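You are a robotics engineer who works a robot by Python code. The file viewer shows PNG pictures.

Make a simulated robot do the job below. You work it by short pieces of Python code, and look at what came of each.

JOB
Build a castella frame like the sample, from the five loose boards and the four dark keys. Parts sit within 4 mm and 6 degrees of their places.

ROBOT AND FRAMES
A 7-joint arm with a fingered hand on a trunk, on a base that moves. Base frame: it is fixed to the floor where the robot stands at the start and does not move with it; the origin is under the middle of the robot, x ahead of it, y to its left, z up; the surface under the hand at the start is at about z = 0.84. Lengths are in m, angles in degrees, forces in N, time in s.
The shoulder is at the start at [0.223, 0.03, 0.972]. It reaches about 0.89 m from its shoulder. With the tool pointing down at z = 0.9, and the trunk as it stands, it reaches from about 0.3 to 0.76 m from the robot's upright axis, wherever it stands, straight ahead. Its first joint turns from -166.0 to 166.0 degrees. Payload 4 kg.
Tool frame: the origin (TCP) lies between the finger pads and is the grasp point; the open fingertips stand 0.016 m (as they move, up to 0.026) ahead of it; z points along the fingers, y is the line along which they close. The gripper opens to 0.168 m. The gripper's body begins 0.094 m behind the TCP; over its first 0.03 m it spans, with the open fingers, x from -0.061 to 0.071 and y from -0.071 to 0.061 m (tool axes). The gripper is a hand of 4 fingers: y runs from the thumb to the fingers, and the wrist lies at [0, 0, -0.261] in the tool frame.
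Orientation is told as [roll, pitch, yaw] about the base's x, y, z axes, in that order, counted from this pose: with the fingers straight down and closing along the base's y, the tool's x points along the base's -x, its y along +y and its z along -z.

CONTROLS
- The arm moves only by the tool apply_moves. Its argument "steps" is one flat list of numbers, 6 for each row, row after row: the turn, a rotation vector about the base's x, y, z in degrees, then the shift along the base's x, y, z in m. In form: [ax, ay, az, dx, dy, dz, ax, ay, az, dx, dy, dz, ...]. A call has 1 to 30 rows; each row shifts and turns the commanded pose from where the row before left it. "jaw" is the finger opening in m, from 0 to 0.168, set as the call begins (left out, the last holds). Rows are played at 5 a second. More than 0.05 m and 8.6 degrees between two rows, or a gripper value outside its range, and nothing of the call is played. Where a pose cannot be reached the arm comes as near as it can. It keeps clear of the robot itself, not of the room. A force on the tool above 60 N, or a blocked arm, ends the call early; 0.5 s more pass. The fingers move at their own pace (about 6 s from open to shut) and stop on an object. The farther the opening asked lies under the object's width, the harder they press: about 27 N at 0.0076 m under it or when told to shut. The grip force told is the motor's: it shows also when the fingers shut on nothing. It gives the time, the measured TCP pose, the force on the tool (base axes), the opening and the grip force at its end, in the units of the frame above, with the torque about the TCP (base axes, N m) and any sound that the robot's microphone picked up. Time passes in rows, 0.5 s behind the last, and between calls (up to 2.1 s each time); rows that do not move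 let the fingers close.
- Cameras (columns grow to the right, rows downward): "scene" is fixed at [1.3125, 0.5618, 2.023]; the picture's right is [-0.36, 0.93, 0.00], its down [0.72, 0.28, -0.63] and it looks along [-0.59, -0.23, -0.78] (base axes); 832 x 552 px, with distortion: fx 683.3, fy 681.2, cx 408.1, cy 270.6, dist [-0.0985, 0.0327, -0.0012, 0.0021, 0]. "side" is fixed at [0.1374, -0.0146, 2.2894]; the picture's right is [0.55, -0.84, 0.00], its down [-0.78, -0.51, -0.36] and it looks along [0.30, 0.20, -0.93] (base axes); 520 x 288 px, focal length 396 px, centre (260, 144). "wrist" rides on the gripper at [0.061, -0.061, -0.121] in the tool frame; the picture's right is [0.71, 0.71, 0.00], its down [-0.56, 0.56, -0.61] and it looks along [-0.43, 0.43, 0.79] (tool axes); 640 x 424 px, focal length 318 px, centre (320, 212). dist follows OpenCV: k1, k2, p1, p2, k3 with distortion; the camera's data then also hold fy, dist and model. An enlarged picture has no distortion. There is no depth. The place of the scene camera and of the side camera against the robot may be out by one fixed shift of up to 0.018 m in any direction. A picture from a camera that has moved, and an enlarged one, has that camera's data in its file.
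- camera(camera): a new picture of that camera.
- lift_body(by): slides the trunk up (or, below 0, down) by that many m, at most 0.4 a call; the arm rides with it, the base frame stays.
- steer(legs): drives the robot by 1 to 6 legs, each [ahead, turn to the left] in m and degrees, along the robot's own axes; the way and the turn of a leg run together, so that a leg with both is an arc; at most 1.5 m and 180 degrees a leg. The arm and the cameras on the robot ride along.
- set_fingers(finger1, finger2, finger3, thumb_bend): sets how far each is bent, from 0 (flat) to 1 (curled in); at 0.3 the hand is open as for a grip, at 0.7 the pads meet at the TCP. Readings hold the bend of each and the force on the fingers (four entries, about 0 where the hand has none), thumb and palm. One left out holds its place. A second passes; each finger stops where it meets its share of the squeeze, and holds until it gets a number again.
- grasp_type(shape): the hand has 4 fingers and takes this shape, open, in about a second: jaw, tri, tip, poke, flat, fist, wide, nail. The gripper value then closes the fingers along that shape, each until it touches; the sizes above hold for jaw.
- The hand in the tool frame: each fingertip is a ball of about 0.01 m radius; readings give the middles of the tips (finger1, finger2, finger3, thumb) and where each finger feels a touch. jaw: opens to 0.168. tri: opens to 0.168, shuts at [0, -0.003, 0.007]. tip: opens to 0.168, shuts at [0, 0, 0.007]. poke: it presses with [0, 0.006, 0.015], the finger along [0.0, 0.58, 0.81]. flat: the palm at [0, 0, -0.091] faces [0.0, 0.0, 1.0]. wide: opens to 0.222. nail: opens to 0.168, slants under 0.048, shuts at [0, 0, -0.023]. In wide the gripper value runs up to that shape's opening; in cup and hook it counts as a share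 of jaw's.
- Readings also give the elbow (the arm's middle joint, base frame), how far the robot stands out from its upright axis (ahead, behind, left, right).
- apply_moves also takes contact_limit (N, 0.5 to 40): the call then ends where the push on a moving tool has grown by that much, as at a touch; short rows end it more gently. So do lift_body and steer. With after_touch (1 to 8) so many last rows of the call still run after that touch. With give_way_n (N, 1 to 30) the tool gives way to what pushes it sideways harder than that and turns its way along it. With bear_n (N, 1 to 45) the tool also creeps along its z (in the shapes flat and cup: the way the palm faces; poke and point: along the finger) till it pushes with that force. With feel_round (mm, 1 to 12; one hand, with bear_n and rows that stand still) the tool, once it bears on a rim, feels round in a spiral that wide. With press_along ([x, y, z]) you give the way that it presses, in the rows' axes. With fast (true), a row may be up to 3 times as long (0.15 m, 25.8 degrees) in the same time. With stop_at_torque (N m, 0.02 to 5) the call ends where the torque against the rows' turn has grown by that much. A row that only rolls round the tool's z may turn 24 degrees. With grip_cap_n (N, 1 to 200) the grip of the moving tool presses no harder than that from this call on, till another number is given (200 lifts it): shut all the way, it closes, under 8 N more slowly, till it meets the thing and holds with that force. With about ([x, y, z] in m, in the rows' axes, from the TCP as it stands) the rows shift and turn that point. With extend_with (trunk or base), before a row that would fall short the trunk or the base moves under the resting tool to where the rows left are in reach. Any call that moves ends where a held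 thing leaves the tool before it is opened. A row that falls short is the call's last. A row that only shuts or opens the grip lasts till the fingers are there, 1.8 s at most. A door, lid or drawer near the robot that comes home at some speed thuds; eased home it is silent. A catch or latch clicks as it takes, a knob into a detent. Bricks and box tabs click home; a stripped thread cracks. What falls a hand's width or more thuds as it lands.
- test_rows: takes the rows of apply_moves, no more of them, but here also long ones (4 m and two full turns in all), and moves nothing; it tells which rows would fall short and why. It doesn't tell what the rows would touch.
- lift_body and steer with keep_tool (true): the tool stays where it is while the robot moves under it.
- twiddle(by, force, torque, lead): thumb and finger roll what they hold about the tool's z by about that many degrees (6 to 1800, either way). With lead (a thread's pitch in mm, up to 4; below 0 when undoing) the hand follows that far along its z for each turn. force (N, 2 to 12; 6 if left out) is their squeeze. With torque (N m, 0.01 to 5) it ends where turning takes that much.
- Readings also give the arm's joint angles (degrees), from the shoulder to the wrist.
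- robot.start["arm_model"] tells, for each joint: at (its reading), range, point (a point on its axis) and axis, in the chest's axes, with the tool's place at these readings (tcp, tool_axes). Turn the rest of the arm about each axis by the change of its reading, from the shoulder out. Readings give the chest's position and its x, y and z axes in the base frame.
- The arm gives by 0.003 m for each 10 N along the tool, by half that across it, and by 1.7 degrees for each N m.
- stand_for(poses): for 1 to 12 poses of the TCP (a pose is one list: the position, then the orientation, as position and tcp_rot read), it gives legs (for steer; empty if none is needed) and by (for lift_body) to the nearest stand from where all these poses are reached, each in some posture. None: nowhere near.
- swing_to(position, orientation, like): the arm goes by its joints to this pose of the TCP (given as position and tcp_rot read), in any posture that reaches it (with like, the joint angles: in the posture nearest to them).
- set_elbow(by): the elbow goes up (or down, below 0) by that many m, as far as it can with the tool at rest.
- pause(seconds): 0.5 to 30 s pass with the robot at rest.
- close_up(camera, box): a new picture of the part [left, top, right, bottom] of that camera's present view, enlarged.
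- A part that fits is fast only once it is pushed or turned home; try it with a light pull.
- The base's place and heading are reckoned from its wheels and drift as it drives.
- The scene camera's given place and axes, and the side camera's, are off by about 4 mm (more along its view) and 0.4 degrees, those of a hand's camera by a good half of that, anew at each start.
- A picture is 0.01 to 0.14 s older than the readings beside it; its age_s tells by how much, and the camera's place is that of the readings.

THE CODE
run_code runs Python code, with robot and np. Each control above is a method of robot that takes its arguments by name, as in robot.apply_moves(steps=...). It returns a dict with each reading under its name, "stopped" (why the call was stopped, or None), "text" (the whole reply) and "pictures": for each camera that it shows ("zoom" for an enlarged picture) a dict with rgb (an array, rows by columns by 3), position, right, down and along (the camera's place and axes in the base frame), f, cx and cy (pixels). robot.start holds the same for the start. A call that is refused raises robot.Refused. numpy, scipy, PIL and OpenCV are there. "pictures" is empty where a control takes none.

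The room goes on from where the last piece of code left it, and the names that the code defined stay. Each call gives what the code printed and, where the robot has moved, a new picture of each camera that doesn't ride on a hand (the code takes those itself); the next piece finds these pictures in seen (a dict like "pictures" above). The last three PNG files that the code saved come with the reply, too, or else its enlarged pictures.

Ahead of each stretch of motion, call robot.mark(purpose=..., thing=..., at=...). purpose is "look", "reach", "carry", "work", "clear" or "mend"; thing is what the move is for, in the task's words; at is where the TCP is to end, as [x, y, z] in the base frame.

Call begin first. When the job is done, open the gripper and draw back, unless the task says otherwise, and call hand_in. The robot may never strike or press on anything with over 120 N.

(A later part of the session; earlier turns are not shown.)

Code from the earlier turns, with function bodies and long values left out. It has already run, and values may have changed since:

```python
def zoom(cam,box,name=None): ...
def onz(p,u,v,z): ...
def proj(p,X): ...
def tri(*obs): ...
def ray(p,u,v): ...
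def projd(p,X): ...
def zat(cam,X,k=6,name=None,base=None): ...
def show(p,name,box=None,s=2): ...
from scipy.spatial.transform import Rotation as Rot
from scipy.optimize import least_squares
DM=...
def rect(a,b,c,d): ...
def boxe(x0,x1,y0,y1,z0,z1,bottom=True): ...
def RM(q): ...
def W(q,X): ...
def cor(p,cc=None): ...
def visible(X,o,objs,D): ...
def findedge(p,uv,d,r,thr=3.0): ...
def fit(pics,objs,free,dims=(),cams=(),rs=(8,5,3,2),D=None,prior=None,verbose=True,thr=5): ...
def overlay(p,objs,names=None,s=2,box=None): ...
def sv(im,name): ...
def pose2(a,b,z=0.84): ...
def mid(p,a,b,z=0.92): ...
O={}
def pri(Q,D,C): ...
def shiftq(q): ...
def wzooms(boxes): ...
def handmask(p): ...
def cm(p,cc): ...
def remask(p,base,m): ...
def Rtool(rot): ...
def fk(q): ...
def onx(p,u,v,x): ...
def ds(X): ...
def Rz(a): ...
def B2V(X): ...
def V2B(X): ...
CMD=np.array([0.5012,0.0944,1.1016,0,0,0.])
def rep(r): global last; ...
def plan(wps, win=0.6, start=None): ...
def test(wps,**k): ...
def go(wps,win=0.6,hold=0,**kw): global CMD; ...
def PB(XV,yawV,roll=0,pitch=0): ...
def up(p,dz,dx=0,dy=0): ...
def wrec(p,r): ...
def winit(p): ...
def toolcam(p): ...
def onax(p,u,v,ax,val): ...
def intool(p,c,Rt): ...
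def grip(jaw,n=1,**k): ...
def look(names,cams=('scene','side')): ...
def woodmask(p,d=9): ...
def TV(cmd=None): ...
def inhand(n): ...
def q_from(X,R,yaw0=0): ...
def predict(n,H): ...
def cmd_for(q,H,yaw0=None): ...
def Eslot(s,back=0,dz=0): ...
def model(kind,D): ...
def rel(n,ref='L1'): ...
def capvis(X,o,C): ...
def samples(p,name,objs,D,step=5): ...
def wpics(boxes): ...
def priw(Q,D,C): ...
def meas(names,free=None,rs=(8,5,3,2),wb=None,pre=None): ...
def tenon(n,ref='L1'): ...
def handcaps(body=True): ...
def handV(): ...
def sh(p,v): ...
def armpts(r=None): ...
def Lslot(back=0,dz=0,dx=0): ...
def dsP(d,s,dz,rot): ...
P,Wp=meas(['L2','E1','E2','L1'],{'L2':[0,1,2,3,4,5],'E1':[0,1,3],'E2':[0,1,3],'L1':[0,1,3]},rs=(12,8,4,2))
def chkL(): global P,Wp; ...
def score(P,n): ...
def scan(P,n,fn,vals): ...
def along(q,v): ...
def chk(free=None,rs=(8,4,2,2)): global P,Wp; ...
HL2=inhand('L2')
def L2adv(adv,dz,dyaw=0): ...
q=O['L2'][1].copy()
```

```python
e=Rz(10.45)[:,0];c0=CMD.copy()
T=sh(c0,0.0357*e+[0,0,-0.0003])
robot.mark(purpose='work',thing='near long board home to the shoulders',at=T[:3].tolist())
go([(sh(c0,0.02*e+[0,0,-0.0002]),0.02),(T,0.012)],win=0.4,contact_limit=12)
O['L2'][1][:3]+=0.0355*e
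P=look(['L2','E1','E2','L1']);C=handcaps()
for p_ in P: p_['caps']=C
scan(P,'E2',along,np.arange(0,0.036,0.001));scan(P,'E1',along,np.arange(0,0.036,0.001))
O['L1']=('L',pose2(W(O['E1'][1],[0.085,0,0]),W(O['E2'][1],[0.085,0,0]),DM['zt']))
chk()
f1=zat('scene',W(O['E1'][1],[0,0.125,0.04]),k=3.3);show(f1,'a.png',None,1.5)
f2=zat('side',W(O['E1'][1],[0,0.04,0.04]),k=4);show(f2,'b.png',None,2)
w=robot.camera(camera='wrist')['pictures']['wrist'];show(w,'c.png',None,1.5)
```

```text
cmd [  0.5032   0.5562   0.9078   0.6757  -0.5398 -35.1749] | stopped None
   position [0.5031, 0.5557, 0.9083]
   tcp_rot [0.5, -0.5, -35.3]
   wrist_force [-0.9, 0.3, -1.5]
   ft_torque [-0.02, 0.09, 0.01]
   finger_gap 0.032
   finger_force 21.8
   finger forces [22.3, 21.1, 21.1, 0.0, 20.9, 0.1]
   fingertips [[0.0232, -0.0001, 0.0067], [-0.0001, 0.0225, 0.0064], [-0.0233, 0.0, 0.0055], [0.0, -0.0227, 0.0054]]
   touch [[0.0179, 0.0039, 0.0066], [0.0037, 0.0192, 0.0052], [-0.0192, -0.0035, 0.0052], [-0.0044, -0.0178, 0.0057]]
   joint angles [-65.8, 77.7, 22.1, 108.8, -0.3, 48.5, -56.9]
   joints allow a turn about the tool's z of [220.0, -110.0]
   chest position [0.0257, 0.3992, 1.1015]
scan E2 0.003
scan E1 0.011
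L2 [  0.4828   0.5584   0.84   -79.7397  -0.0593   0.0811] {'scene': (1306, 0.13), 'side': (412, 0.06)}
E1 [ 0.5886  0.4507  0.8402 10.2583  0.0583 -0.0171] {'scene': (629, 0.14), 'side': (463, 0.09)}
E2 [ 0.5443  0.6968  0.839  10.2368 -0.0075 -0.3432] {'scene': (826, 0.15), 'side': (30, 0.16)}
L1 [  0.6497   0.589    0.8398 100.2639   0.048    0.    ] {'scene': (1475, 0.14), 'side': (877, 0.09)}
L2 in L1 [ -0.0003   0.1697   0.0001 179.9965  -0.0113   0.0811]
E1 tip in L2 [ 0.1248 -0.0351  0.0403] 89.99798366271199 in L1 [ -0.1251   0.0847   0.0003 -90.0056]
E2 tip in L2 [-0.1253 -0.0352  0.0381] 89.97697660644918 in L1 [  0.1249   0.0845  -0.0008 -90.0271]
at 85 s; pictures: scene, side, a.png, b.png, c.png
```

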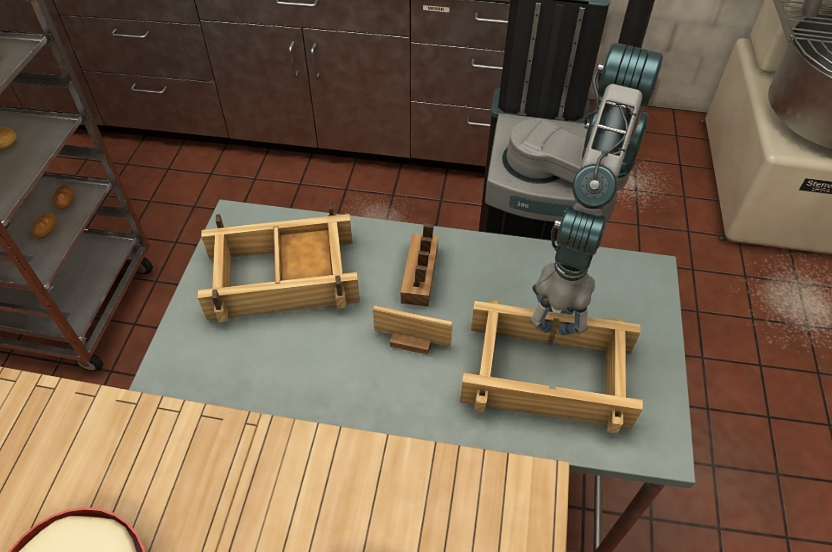

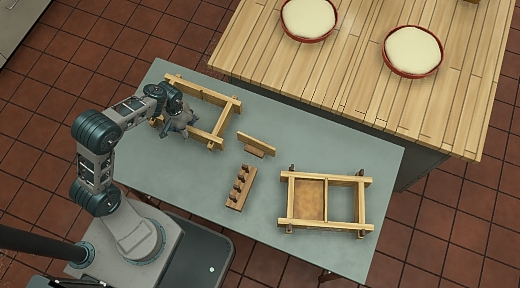

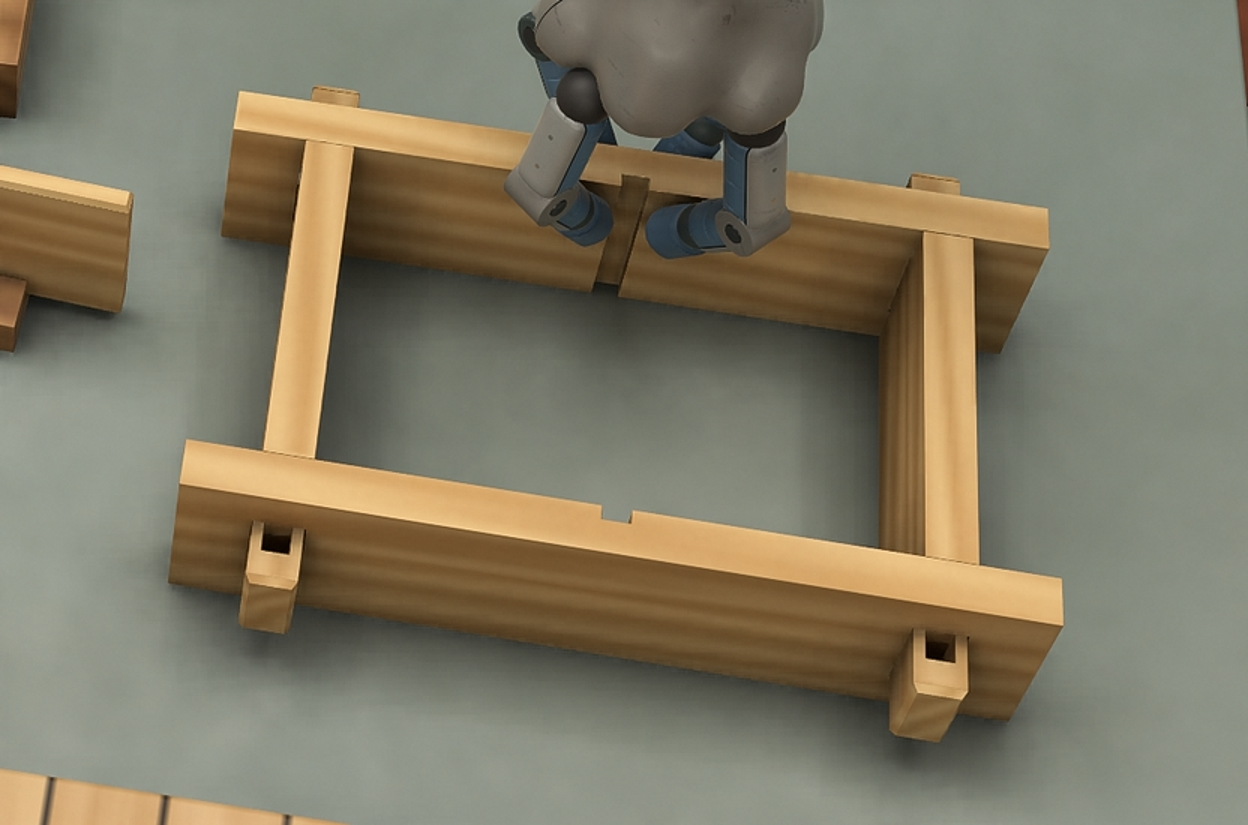

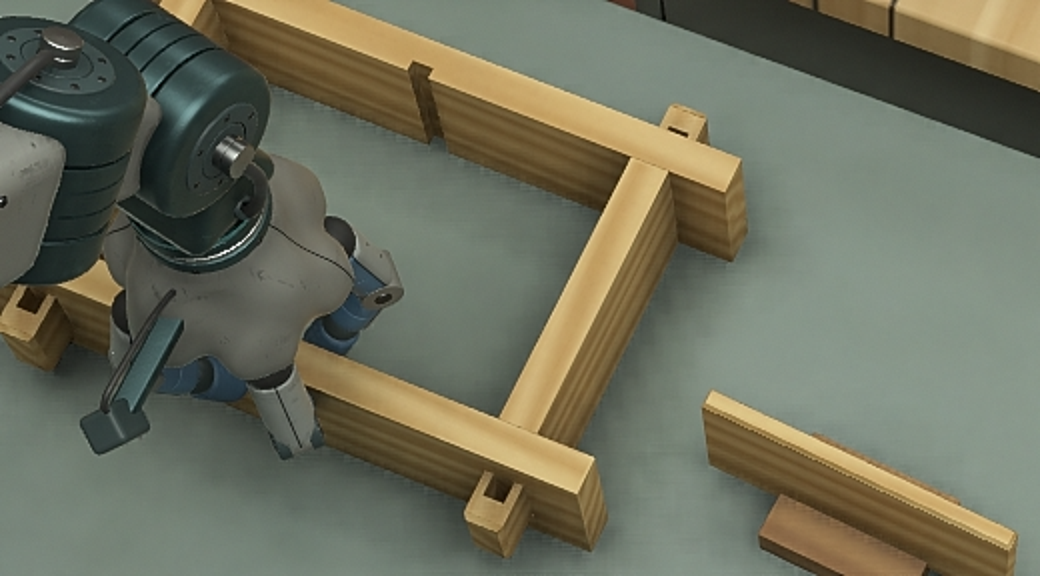

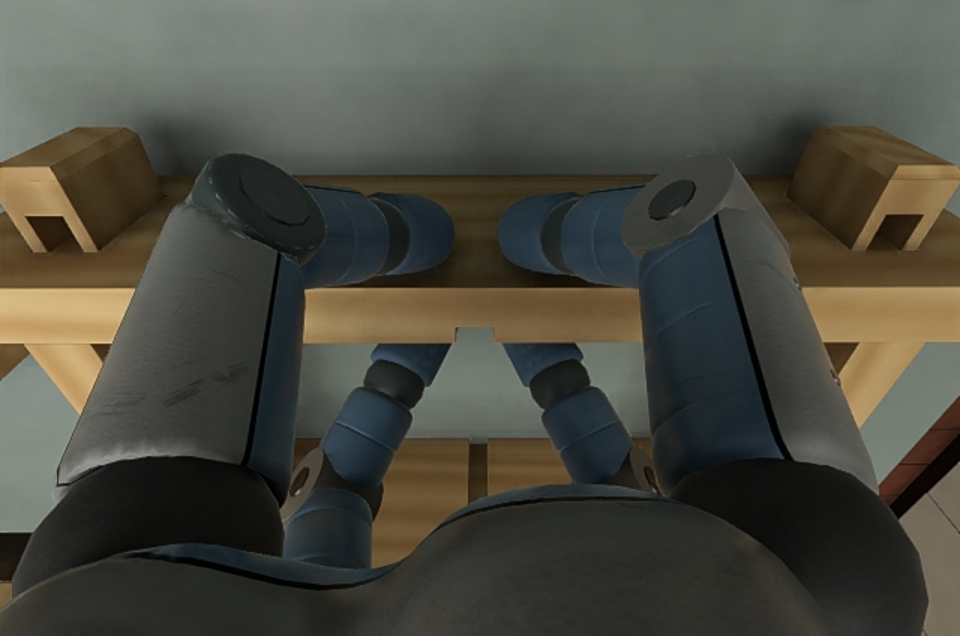

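```python
robot.mark(purpose='clear',thing='near long board',at=up(CMD,0.05)[:3].tolist())
grip(0.05)
def keygrasp(n,dyaw):
    q=O[n][1].copy();q[3]=102.8;q[4]=0
    return cmd_for(q,(np.array([0,0,0.003]),Rz(dyaw)),102.8-dyaw)
gK=keygrasp('K3',135);print(gK)
robot.mark(purpose='reach',thing='first key',at=gK[:3].tolist())
wp=[(up(CMD,0.06),0.08),(up(gK,0.06),0.18),(up(gK,0.03),0.06)];test(wp)
go(wp)
chk({'L2':[0,1,3,4],'E1':[0,1,3],'E2':[0,1,2,3,5],'L1':[0,1,3,4]})
WBK=[[200,70,440,230],[250,130,390,223],[200,0,440,160]]
P,Wp=meas(['K3','K2','R'],{'K3':[0,1,2,3,4,5],'K2':[],'R':[]},rs=(4,2),wb=WBK)
c=handV();print('hand in key',(c-O['K3'][1][:3])@RM(O['K3'][1]))
sv(overlay(Wp[0],O,s=1.5),'a.png')
```

```text
cmd [  0.5032   0.5562   0.9078   0.6757  -0.5398 -35.1749] | stopped None
   position [0.5032, 0.5558, 0.9082]
   tcp_rot [0.6, -0.6, -35.3]
   wrist_force [0.2, 0.2, 0.3]
   mean force [-0.53, 0.09, -0.82]
   ft_torque [-0.03, 0.0, 0.0]
   finger_gap 0.0522
   finger_force 0.0
   finger forces [0.1, 0.1, 0.1, 0.0, 0.0, 0.1]
   fingertips [[0.0354, 0.0005, 0.0056], [-0.0002, 0.0348, 0.006], [-0.0347, -0.0002, 0.0056], [-0.0002, -0.0359, 0.0063]]
   joint angles [-65.8, 77.7, 22.1, 108.9, -0.4, 48.3, -56.8]
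   joints allow a turn about the tool's z of [220.0, -110.0]
   chest position [0.0257, 0.3992, 1.1015]
[  0.4951   0.2655   0.9364  -1.8009  -1.8001 -32.3319]
18 every row is in reach
cmd [  0.4951   0.2655   0.9664  -1.8009  -1.8001 -32.3319] | stopped None
   position [0.4935, 0.2647, 0.9657]
   tcp_rot [-2.1, -1.6, -32.6]
   wrist_force [0.0, -0.2, 0.1]
   ft_torque [-0.03, -0.01, -0.03]
   finger_gap 0.0497
   finger_force 0.0
   finger forces [0.1, 0.0, 0.1, 0.0, 0.0, 0.0]
   fingertips [[0.0342, -0.0004, 0.0065], [0.0008, 0.0354, 0.0064], [-0.0353, 0.0004, 0.0064], [-0.0002, -0.0359, 0.0063]]
   joint angles [-39.9, 89.7, 20.8, 98.0, 3.6, 59.2, -100.6]
   joints allow a turn about the tool's z of [270.0, -70.0]
   chest position [0.0257, 0.3992, 1.1017]
L2 [  0.4831   0.5584   0.84   -79.7629  -0.0373   0.0811] {'scene': (1602, 0.13), 'side': (117, 0.61)}
E1 [ 0.5886  0.4507  0.8402 10.2592  0.0583 -0.0171] {'scene': (627, 0.12), 'side': (116, 0.12)}
E2 [ 0.5447  0.6966  0.8401 10.2488 -0.0075 -0.2631] {'scene': (838, 0.16), 'side': (411, 0.08)}
L1 [  0.6497   0.589    0.8398 100.2552   0.0514   0.    ] {'scene': (1477, 0.13), 'side': (962, 0.07)}
L2 in L1 [ -0.0004   0.1694   0.0001 179.9819   0.0142   0.0811]
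E1 tip in L2 [ 0.1248 -0.0353  0.0403] 90.02211537013608 in L1 [ -0.1252   0.0847   0.0003 -89.9961]
E2 tip in L2 [-0.1251 -0.035   0.0393] 90.01213537798705 in L1 [  0.1246   0.0841   0.0002 -90.0064]
K3 [  0.4745   0.2688   0.9392 102.2803   0.6456   2.6053] {'scene': (159, 0.23), 'side': (6, 0.2), 'wrist': (313, 0.3)}
K2 [  0.4354   0.2602   0.9391 103.2178   0.4164   2.5853] {'scene': (108, 0.25), 'side': (82, 0.21), 'wrist': (139, 0.49)}
R [ 0.4177  0.2464  0.8398 12.3285  0.      0.    ] {'scene': (471, 0.15), 'side': (290, 0.16), 'wrist': (261, 0.14)}
wrist [-0.001   0.0017  0.0017  0.4241 -0.1769 -0.0621]
hand err [ 0.0018 -0.0011 -0.0008] [-0.2815  0.3703 -0.0267]
hand in key [-0.0028 -0.0011  0.026 ]
at 90 s; pictures: scene, side, a.png
```

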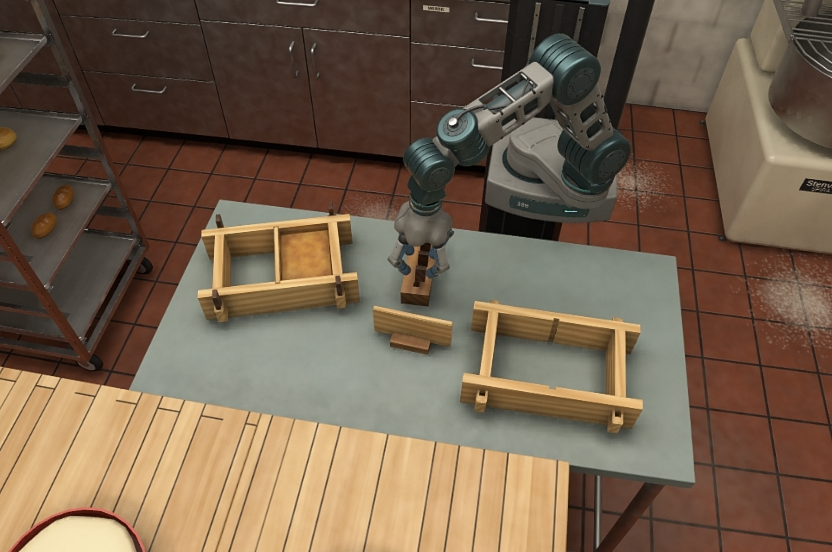

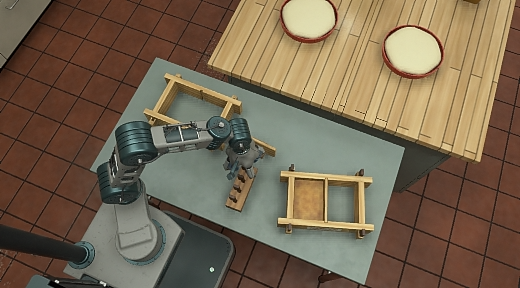

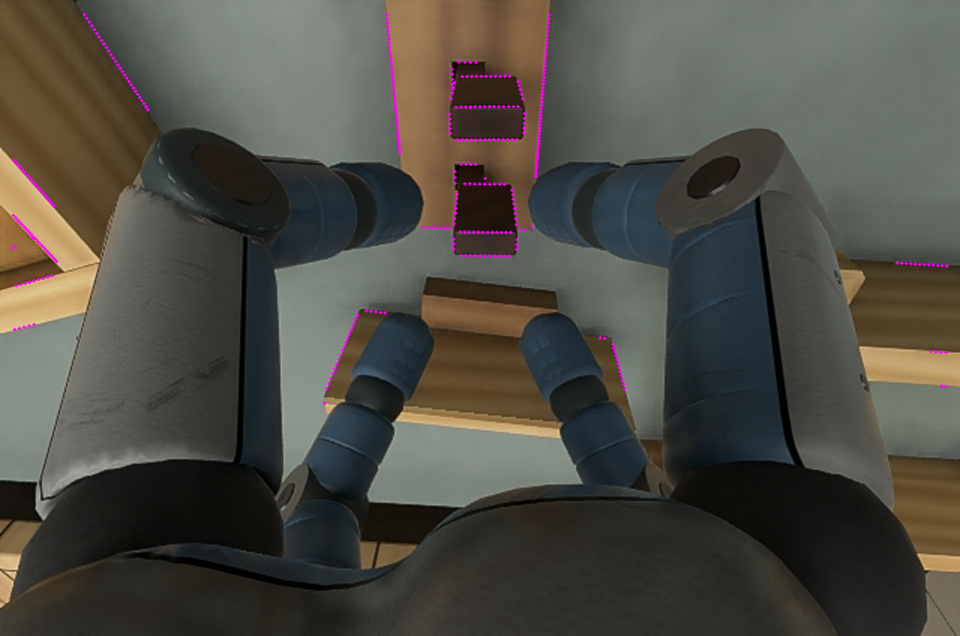

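```python
err=c-TV()[0]
gK=keygrasp('K3',135);gK[:3]-=err;gK[5]-=0.4
go([(gK,0.035)],jaw=0.034)
grip(0.0,grip_cap_n=8)
P,Wp=meas(['K3','K2','R'],{'K3':[0,1,2,3,4,5],'K2':[],'R':[]},rs=(6,4,2),wb=WBK)
c=handV();print('hand in key',(c-O['K3'][1][:3])@RM(O['K3'][1]))
sv(overlay(Wp[0],O,s=1.5),'a.png');sv(overlay(P[0],O,s=2,box=(200,60,640,450)),'b.png')
```

```text
cmd [  0.4935   0.2667   0.9373  -1.8429  -1.8419 -32.7305] | stopped None
   position [0.4924, 0.2664, 0.9391]
   tcp_rot [-2.1, -1.9, -32.7]
   wrist_force [-0.5, -0.1, 0.0]
   ft_torque [0.0, 0.0, -0.01]
   finger_gap 0.0334
   finger_force 0.1
   finger forces [0.1, 0.0, 0.0, 0.0, 0.0, 0.0]
   fingertips [[0.0257, 0.0002, 0.0072], [-0.0005, 0.0262, 0.0075], [-0.0264, -0.0007, 0.0071], [0.0, -0.0272, 0.0068]]
   joint angles [-40.4, 90.2, 23.2, 100.4, 3.1, 54.3, -100.1]
   joints allow a turn about the tool's z of [270.0, -70.0]
   chest position [0.0257, 0.3991, 1.1017]
cmd [  0.4935   0.2667   0.9373  -1.8429  -1.8419 -32.7305] | stopped None
   position [0.4925, 0.2665, 0.9389]
   tcp_rot [-2.1, -1.9, -32.7]
   wrist_force [0.8, -0.3, -1.0]
   mean force [0.18, -0.05, 0.38]
   ft_torque [0.02, 0.01, -0.02]
   finger_gap 0.0181
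   finger_force 7.5
   finger forces [6.4, 7.6, 6.6, 0.1, 7.9, 0.0]
   fingertips [[0.0158, 0.0001, 0.0062], [0.0002, 0.0186, 0.0063], [-0.0157, -0.0005, 0.006], [-0.0002, -0.0174, 0.0064]]
   touch [[0.0093, 0.0048, 0.006], [0.0028, 0.0118, 0.0056], [-0.0111, -0.0048, 0.0055], [-0.0025, -0.0114, 0.0055]]
   joint angles [-40.4, 90.2, 23.2, 100.4, 3.2, 54.3, -100.1]
   joints allow a turn about the tool's z of [270.0, -70.0]
   chest position [0.0257, 0.3991, 1.1017]
K3 [  0.4879   0.2816   0.9563 106.2618   3.535   13.6235] {'scene': (109, 0.14), 'wrist': (2, 1.37)}
K2 [  0.4354   0.2602   0.9391 103.2178   0.4164   2.5853] {'side': (69, 0.2), 'wrist': (222, 0.72)}
R [ 0.4177  0.2464  0.8398 12.3285  0.      0.    ] {'scene': (435, 0.17), 'side': (284, 0.13), 'wrist': (197, 0.14)}
wrist [-0.0018  0.0026  0.0014  0.2677  0.1036 -0.3841]
hand err [ 0.0026 -0.001   0.0002] [-0.2264  0.2435  0.406 ]
hand in key [-0.004   0.0143 -0.0216]
at 94 s; pictures: scene, side, a.png, b.png
```

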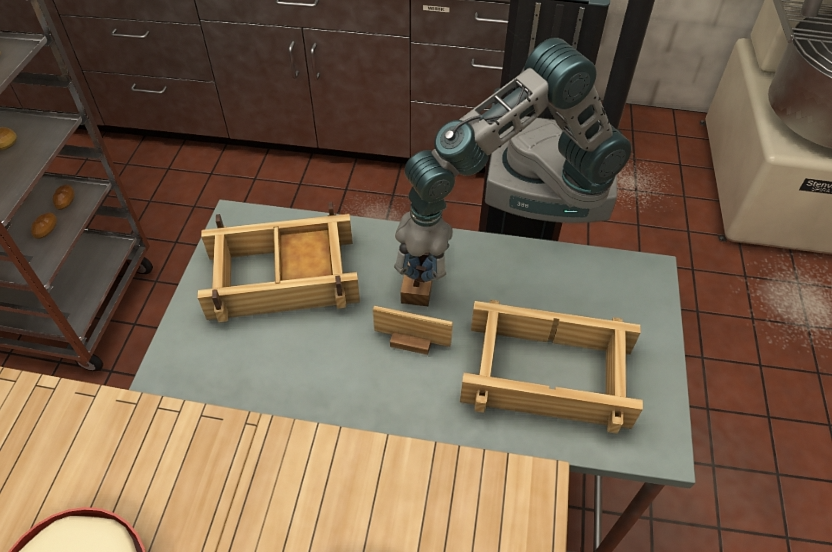

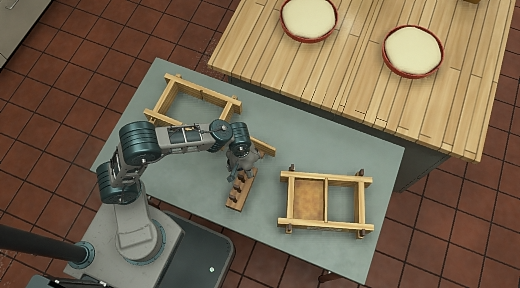

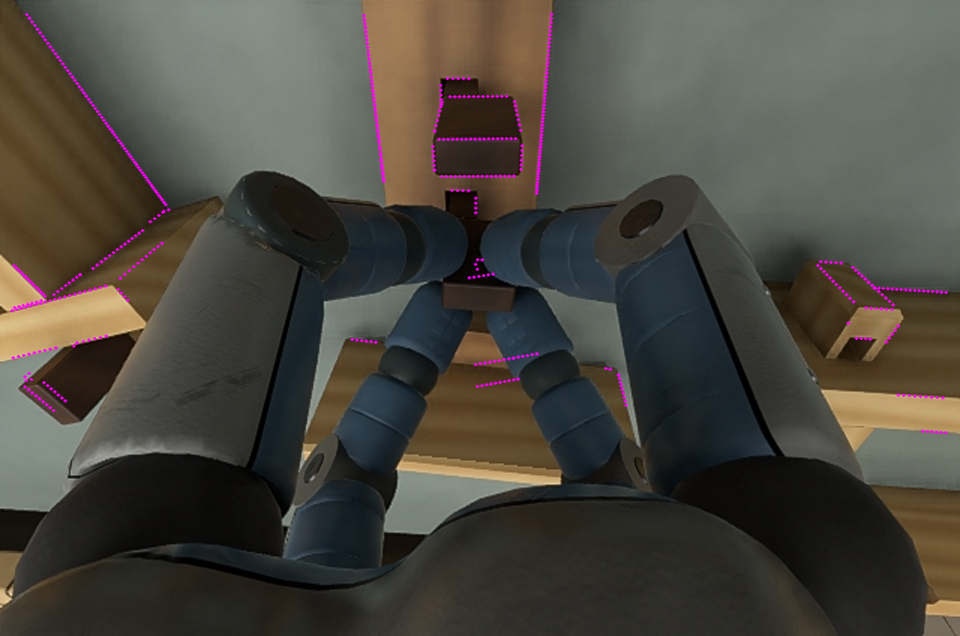

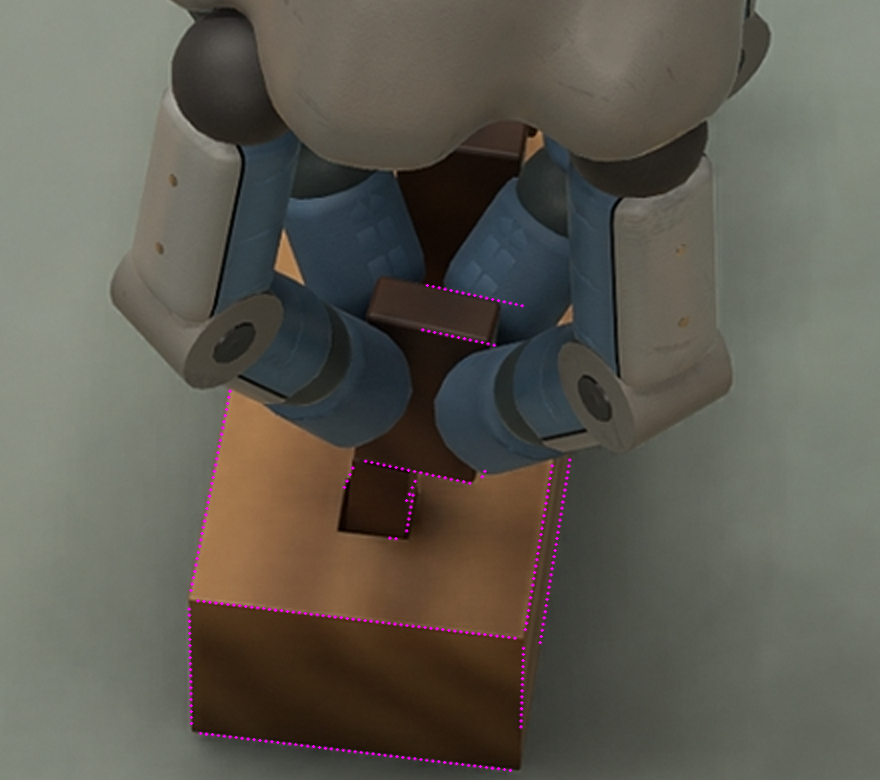

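```python
def Kslot(En,s,dz=0,dx=0):
    q=O[En][1].copy();q[2]=DM['zt'];q[4:]=0
    Ln='L1' if s>0 else 'L2'
    X=W(q,[s*0.106,0,0.1018+dz]);L=O[Ln][1].copy();L[4:]=0
    y=((X-L[:3])@RM(L))[1];X=X+RM(L)[:,1]*(-0.0213-dx-y)
    return np.array([*X,q[3]+(0 if s>0 else 180),0,0])
HK=(np.array([0,0,0.003]),Rz(135))
T=cmd_for(Kslot('E1',1,0.10),HK,-124)
robot.mark(purpose='carry',thing='first key',at=cmd_for(Kslot('E1',1),HK,-124)[:3].tolist())
wp=[(up(CMD,0.045,0,0.001),0.05),(up(CMD,0.115,0.003,0.004),0.12),(up(T,0.008),0.16,42),(T,0.05)];test(wp)
go(wp)
predict('K3',HK)
P=[zat(c_,W(O['K3'][1],[0,0,-0.06])) for c_ in ('scene','side')]
sv(overlay(P[0],O,s=2.5,box=(250,60,600,500)),'a.png');sv(overlay(P[1],O,s=2),'b.png')
Wp=wpics([[240,100,400,215]]);sv(overlay(Wp[0],O,s=2),'c.png')
```

```text
23 every row is in reach
cmd [   0.7142    0.4659    1.0389    0.        0.     -124.901 ] | stopped None
   position [0.7131, 0.4658, 1.038]
   tcp_rot [-0.1, -0.1, -125.0]
   wrist_force [0.2, -0.6, 0.8]
   ft_torque [0.04, 0.0, 0.02]
   finger_gap 0.0175
   finger_force 7.6
   finger forces [6.4, 7.6, 6.7, 0.0, 8.0, 0.0]
   fingertips [[0.0158, 0.0001, 0.0062], [0.0002, 0.0186, 0.0063], [-0.0157, -0.0005, 0.006], [-0.0002, -0.0174, 0.0064]]
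   touch [[0.0109, 0.0051, 0.0057], [0.0025, 0.0115, 0.006], [-0.0105, -0.0036, 0.0064], [-0.0037, -0.0114, 0.0058]]
   joint angles [-22.3, 31.2, 44.3, 45.7, 29.3, 90.0, 6.2]
   joints allow a turn about the tool's z of [180.0, -260.0]
   chest position [0.0257, 0.399, 1.1018]
at 99 s; pictures: scene, side, a.png, b.png, c.png
```

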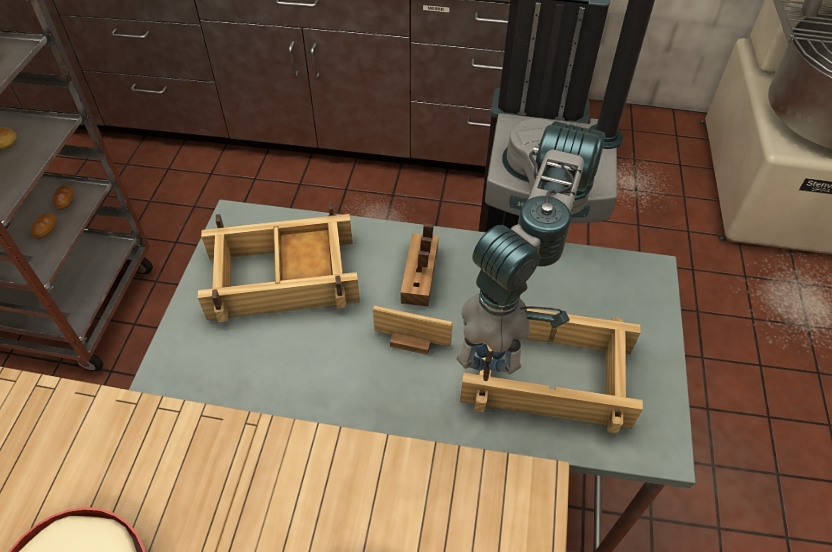

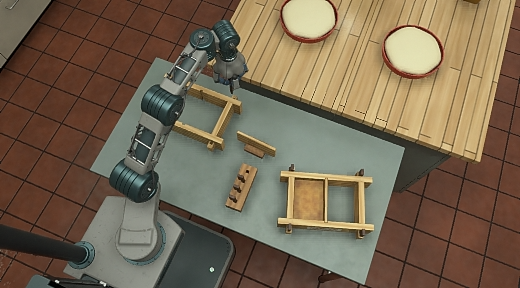

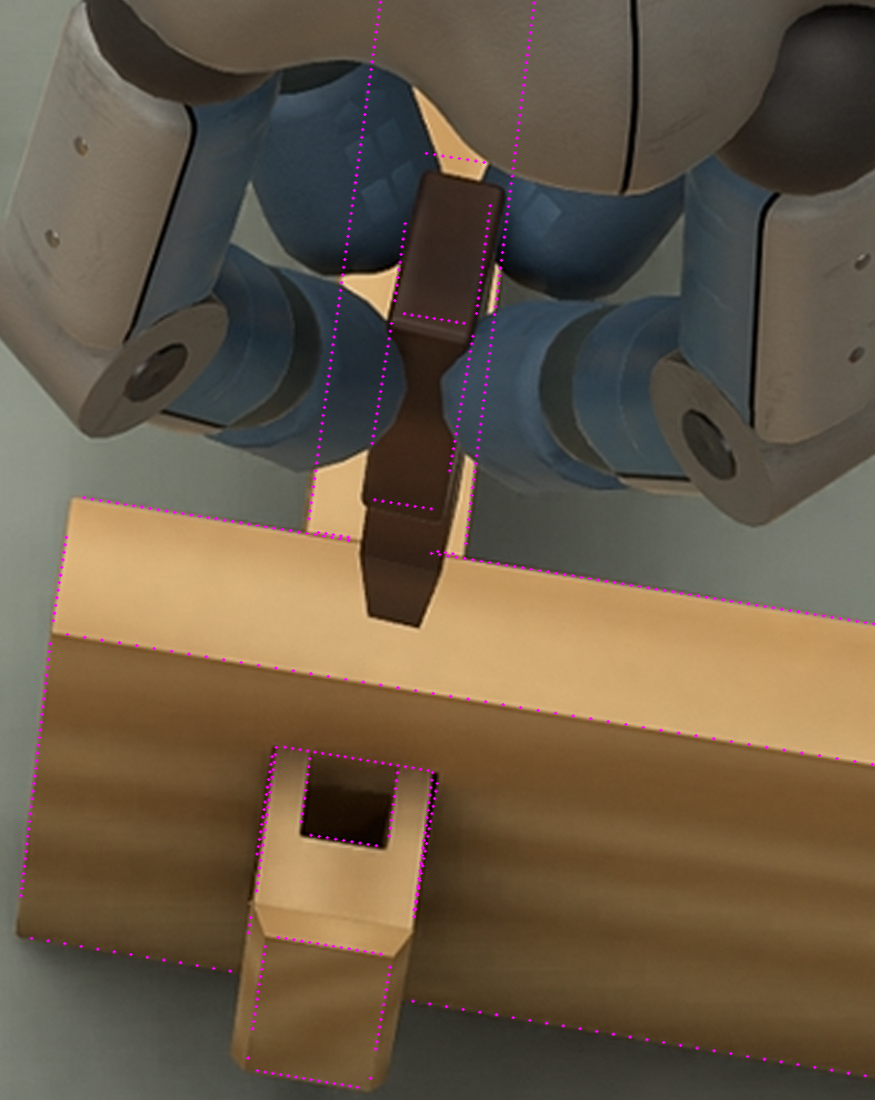

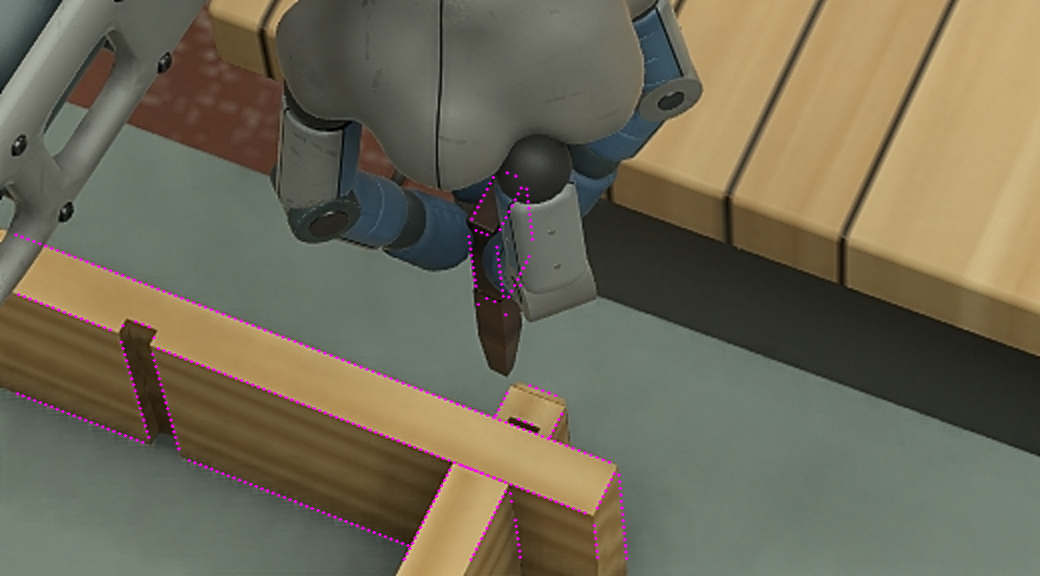

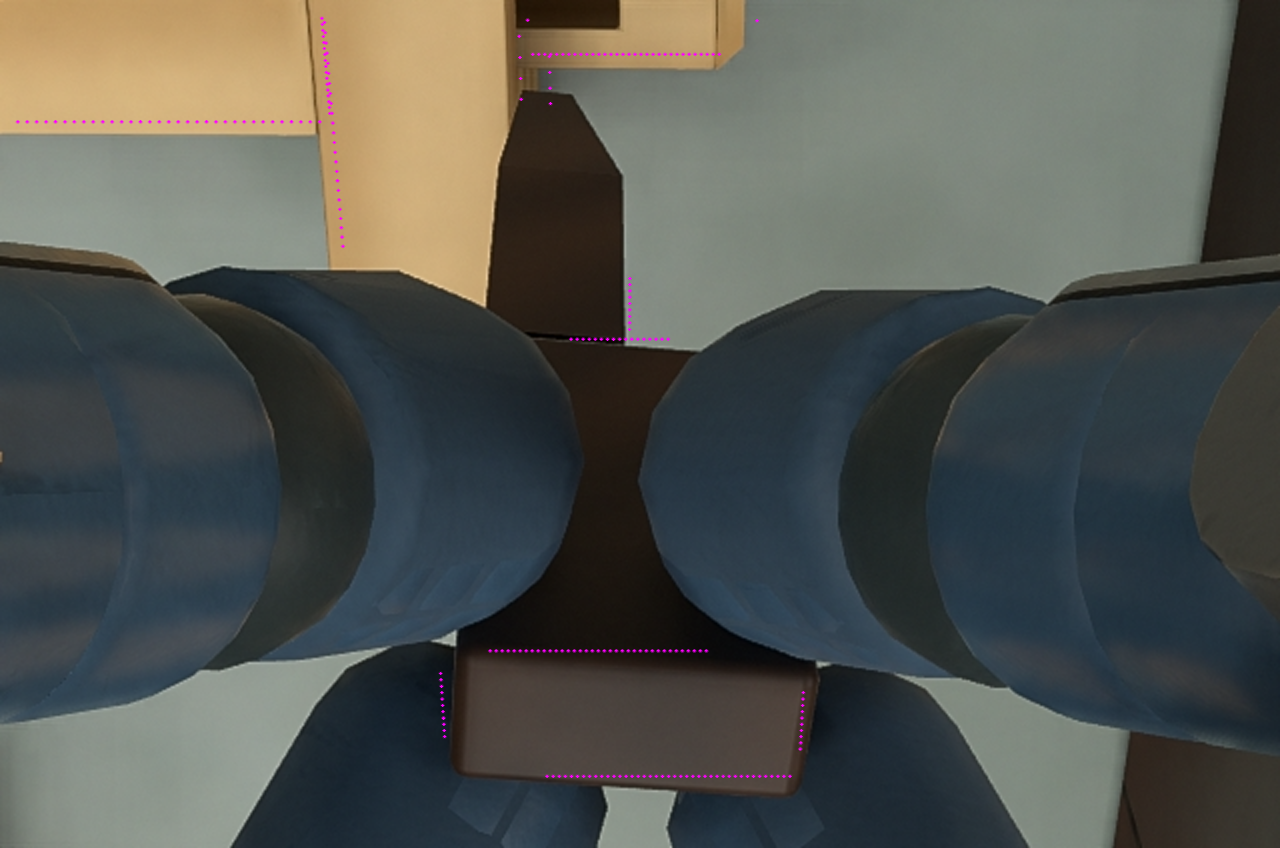

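```python
_model3=model
DM.update(kl=0.035,ktl=0.015,kx0=0.002,kx1=0.007,kty=0.0033,kst=0.010)
def model(kind,D):
    if kind!='K': return _model3(kind,D)
    g=type('g',(),D);a=g.kw/2;t=g.kt/2;u=g.kst/2;z1=-g.kh-g.kl;z2=z1-g.ktl
    E=boxe(-a,a,-t,t,-g.kh,0)
    for x,xt in ((-a,-a+g.kx0),(-a+g.ks,-a+g.kx1)):
        for s in (-1,1): E+=[((x,s*u,-g.kh),(x,s*u,z1)),((x,s*u,z1),(xt,s*g.kty,z2))]
    E+=rect((-a+g.kx0,-g.kty,z2),(-a+g.kx1,-g.kty,z2),(-a+g.kx1,g.kty,z2),(-a+g.kx0,g.kty,z2))
    B=[(-a,a,-t,t,-g.kh,0),(-a,-a+g.ks,-u,u,z1,-g.kh+.001)]
    for f in (0.25,0.5,0.75,1):
        B.append((-a+f*g.kx0,-a+g.ks+f*(g.kx1-g.ks),-(u+f*(g.kty-u)),u+f*(g.kty-u),z1-f*g.ktl,z1+.001))
    return np.array(E,float),np.array(B,float)
Wp=wpics([None,[240,100,400,215],[200,0,440,160],[0,0,300,200]])
FR={'L1':[],'E1':[],'L2':[]}
fit(Wp[:1],O,FR,cams=['wrist'],rs=(8,5,3),prior=priw,verbose=False);fit(Wp[1:],O,FR,cams=['wrist'],rs=(5,3,2),prior=priw)
ws=cor(Wp[1]);sc=cor(P[0]);sd=cor(P[1])
ks_=['kl','ktl','kx0','kx1','kty','ks','kh']
def kres(x):
    D=dict(DM,**dict(zip(ks_,x[6:]/1000)));g=type('g',(),D);q=x[:6]*[.001,.001,.001,1,1,1];a=.011;t=.005;z1=-g.kh-g.kl;z2=z1-g.ktl
    Lw=[((-a,t,0),(457,650)),((a,t,0),(820,668)),((-a,-t,0),(452,777)),((a,-t,0),(800,799)),((-a,t,z1),(499,165)),((-a+g.ks,t,z1),(622,174)),((-a+g.kx0,g.kty,z2),(523,91)),((-a+g.kx1,g.kty,z2),(572,95)),((-a+g.ks,t,-g.kh),(625,345))]
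    Ls=[((a,-t,0),(391,320)),((a,t,0),(472,338)),((-a,-t,0),(425,167)),((-a,t,0),(506,184)),((a,-t,-g.kh),(362,505)),((a,t,-g.kh),(442,523)),((-a+g.ks,-t,z1),(360,553)),((-a+g.ks,t,z1),(441,570)),((-a+g.kx1,-g.kty,z2),(369,616)),((-a+g.kx1,g.kty,z2),(419,627))]
    return np.concatenate([proj(ws,W(q,X))-np.array(uv)/2 for X,uv in Lw]+[proj(sc,W(q,X))-np.array(uv)/2.5-[250,60] for X,uv in Ls]+[proj(sd,W(q,(-a+g.kx0,-g.kty,z2)))-np.array([507,377])/2])
so=least_squares(kres,np.concatenate([O['K3'][1]*[1e3,1e3,1e3,1,1,1],[DM[k]*1000 for k in ks_]]))
print(so.x,np.abs(so.fun).max())
O['K3']=('K',so.x[:6]*[.001,.001,.001,1,1,1]);DM.update(dict(zip(ks_,so.x[6:]/1000)));DM['kt']=0.0096
C=handcaps()
for p_ in P: p_['caps']=C[:16]
fit(P+Wp[1:],O,dict(FR,K3=[0,1,2,3,4,5]),dims=['kl','ktl','kx0','kx1','kty','ks','kst'],cams=['wrist'],rs=(3,2,2),prior=priw)
sv(overlay(P[0],O,s=2.5,box=(250,60,600,500)),'a.png');sv(overlay(Wp[1],O,s=2),'c.png')
```

```text
L1 [  0.6497   0.589    0.8398 100.2552   0.0514   0.    ] {'wrist': (243, 0.26)}
E1 [ 0.5886  0.4507  0.8402 10.2592  0.0583 -0.0171] {'wrist': (522, 0.17)}
L2 [  0.4831   0.5584   0.84   -79.7629  -0.0373   0.0811] {'wrist': (169, 0.05)}
wrist [ 0.0004 -0.0013  0.0004  0.0856  0.2929 -0.1872]
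[ 694.4875  470.4805 1040.9943    6.0504    0.4222    0.4901   31.1134   21.8803    1.4466    5.9254    3.0917   10.3135   40.5059] 2.2632826740692167
L1 [  0.6497   0.589    0.8398 100.2552   0.0514   0.    ] {'scene': (311, 0.37), 'side': (198, 0.06), 'wrist': (243, 0.26)}
E1 [ 0.5886  0.4507  0.8402 10.2592  0.0583 -0.0171] {'scene': (88, 0.37), 'side': (34, 0.21), 'wrist': (522, 0.18)}
L2 [  0.4831   0.5584   0.84   -79.7629  -0.0373   0.0811] {'scene': (57, 0.32), 'wrist': (169, 0.06)}
K3 [0.6945 0.4702 1.0405 6.0276 0.6629 0.5434] {'scene': (35, 0.35), 'side': (15, 0.17), 'wrist': (111, 0.09)}
{'kl': np.float64(29.97), 'ktl': np.float64(22.83), 'kx0': np.float64(1.31), 'kx1': np.float64(5.91), 'kty': np.float64(3.02), 'ks': np.float64(10.35), 'kst': np.float64(10.25)}
wrist [ 0.0005 -0.0013  0.0005  0.0913  0.2733 -0.1945]
at 99 s; pictures: a.png, c.png
```

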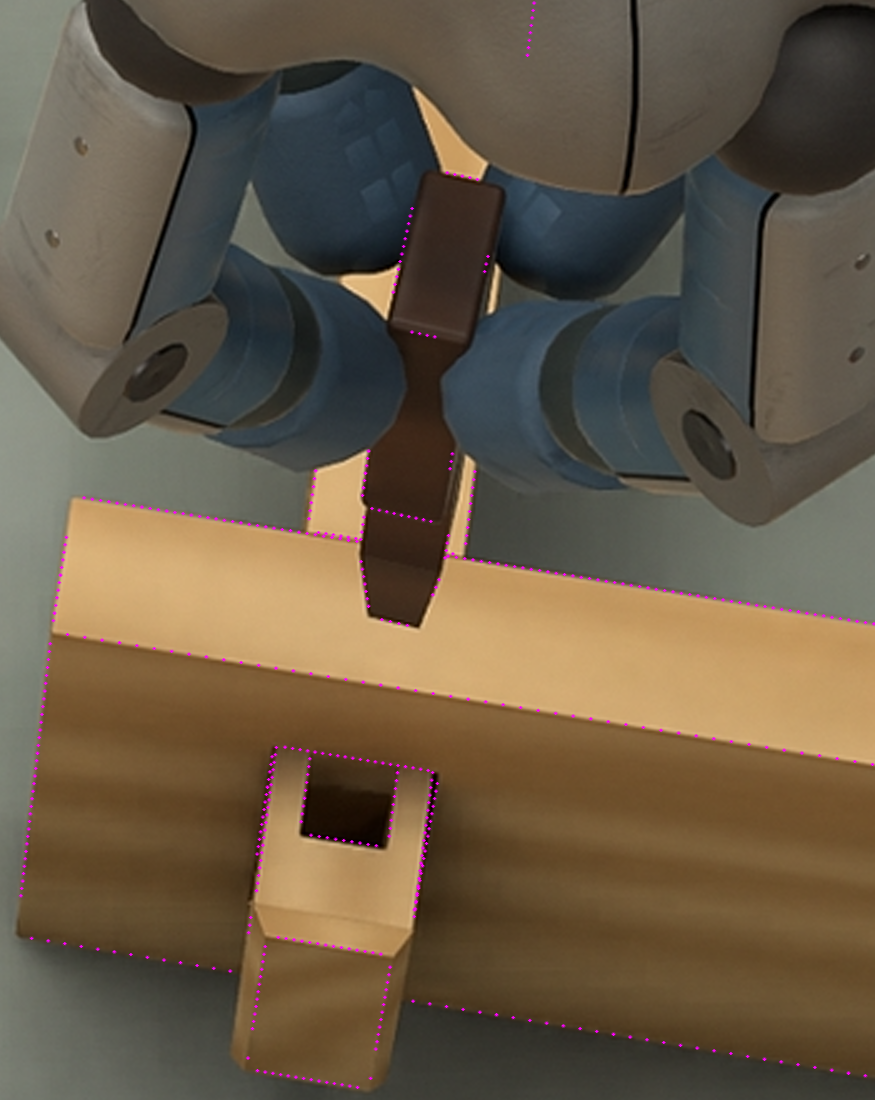

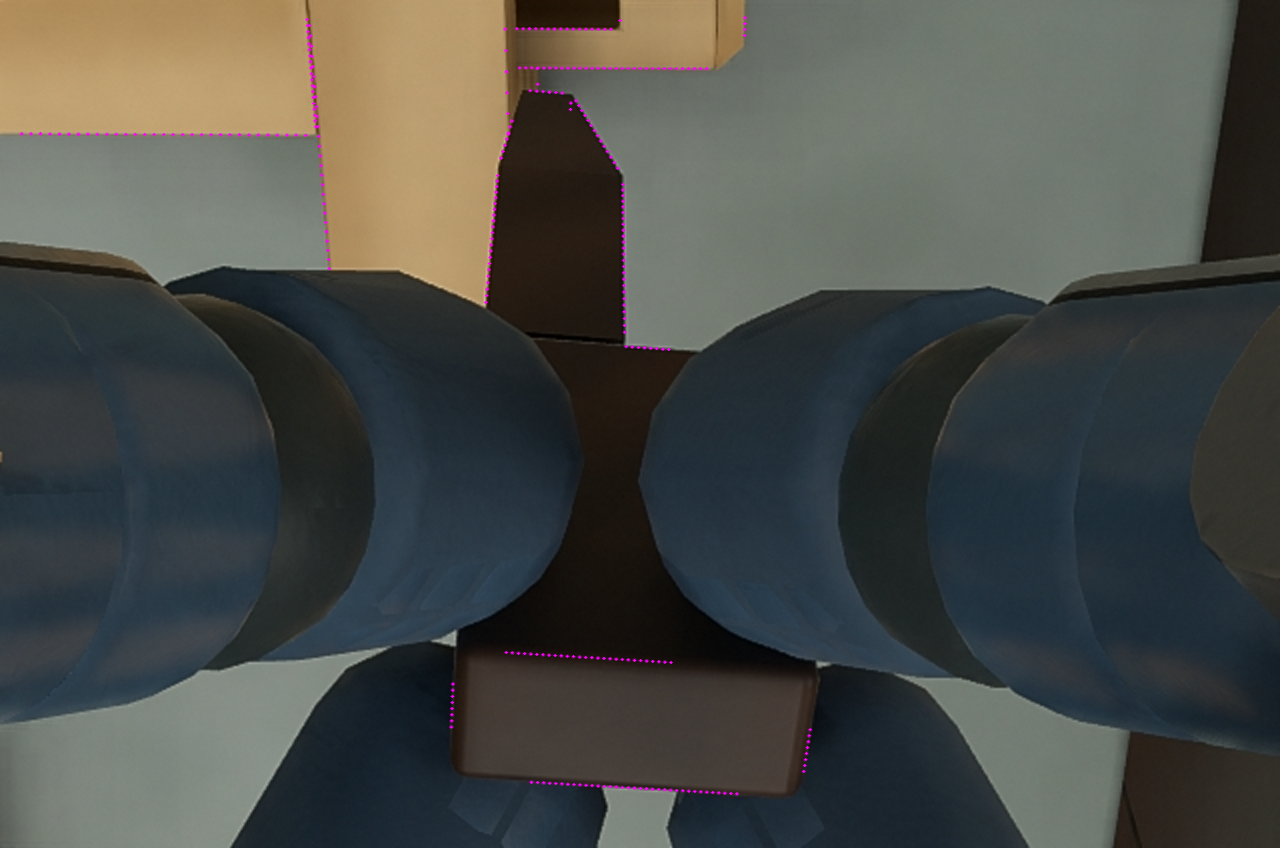

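```python
def camT():
    pc=cor(Wp[0]);return pc['position'],np.array([pc['right'],pc['down'],pc['along']]).T
def incam(n):
    c,A=camT();return (O[n][1][:3]-c)@A,A.T@RM(O[n][1])
WBI=[None,[240,100,400,215],[200,0,440,160],[0,0,300,200],[340,0,640,200]]
def keymeas(n,En,s,KC,sig=(0.0007,0.7),framefree=False):
    global P,Wp
    Ln='L1' if s>0 else 'L2'
    if framefree: meas(['L2','E1','E2','L1'],{k:[0,1,3] for k in ['L2','E1','E2','L1']},rs=(6,3,2))
    Wp=wpics(WBI);FR={'L1':[],En:[],'L2':[]}
    fit(Wp[:1],O,FR,cams=['wrist'],rs=(8,5,3),prior=priw,verbose=False)
    c,A=camT();O[n]=('K',q_from(c+A@KC[0],A@KC[1]))
    fit(Wp[1:],O,FR,cams=['wrist'],rs=(5,3,2),prior=priw,verbose=False)
    c,A=camT();O[n]=('K',q_from(c+A@KC[0],A@KC[1]))
    P=[zat(c_,W(O[n][1],[0,0,-0.06])) for c_ in ('scene','side')];C=handcaps()
    for p_ in P: p_['caps']=C if p_['cam']=='side' else C[:16]
    def pr(Q,D,Cc):
        pc=cor(Wp[0],Cc);A=np.array([pc['right'],pc['down'],pc['along']]).T
        return np.concatenate([priw(Q,D,Cc),((Q[n][:3]-pc['position'])@A-KC[0])/sig[0],Rot.from_matrix(A.T@RM(Q[n])@KC[1].T).as_rotvec(degrees=True)/sig[1]])
    fit(P+Wp[1:],O,dict(FR,**{n:[0,1,2,3,4,5]}),cams=['wrist'],rs=(5,3,2),prior=pr)
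    S=Kslot(En,s);q=O[n][1]
    print('key vs seat',q_from((q[:3]-S[:3])@RM(S),RM(S).T@RM(q)),'tip',(W(q,[0,0,-0.093])-S[:3])@RM(S))
KC=incam('K3');HK=inhand('K3')
go([(cmd_for(Kslot('E1',1,0.082,0.0012),HK),0.04,10),(cmd_for(Kslot('E1',1,0.052,0.0006),HK),0.04)],win=0.4)
predict('K3',HK);keymeas('K3','E1',1,KC)
sv(overlay(P[0],O,s=2,box=(250,60,600,500)),'a.png');sv(overlay(Wp[1],O,s=1.5),'c.png')
```

```text
cmd [   0.7133    0.4653    0.9919    0.8444   -0.1472 -120.6674] | stopped None
   position [0.7112, 0.4648, 0.9909]
   tcp_rot [0.5, -0.3, -120.7]
   wrist_force [-0.3, 0.0, 0.1]
   ft_torque [0.01, 0.0, 0.02]
   finger_gap 0.0174
   finger_force 7.4
   finger forces [6.5, 7.8, 7.1, 0.1, 8.1, 0.0]
   fingertips [[0.0158, 0.0001, 0.0062], [0.0002, 0.0186, 0.0063], [-0.0157, -0.0005, 0.006], [0.0002, -0.0185, 0.0059]]
   touch [[0.0096, 0.0051, 0.0064], [0.0033, 0.0121, 0.0059], [-0.0098, -0.0046, 0.0062], [-0.0031, -0.0116, 0.0055]]
   joint angles [-36.7, 48.7, 55.6, 34.8, 32.0, 89.0, -3.7]
   joints allow a turn about the tool's z of [210.0, -200.0]
   chest position [0.0257, 0.3991, 1.1018]
L1 [  0.6497   0.589    0.8398 100.2552   0.0514   0.    ] {'scene': (208, 0.23), 'side': (183, 0.06), 'wrist': (210, 0.25)}
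E1 [ 0.5886  0.4507  0.8402 10.2592  0.0583 -0.0171] {'scene': (73, 0.38), 'side': (47, 0.06), 'wrist': (497, 0.11)}
L2 [  0.4831   0.5584   0.84   -79.7629  -0.0373   0.0811] {'wrist': (98, 0.1)}
K3 [ 0.6936  0.4698  0.9937 10.5422  0.3557  0.4539] {'scene': (32, 0.41), 'side': (11, 0.34), 'wrist': (122, 0.2)}
wrist [ 0.0012 -0.001   0.0004  0.1906 -0.015  -0.3259]
key vs seat [0.0007 0.0001 0.0521 0.283  0.3557 0.4539] tip [-0.0001  0.0006 -0.0409]
at 101 s; pictures: scene, side, a.png, c.png
```

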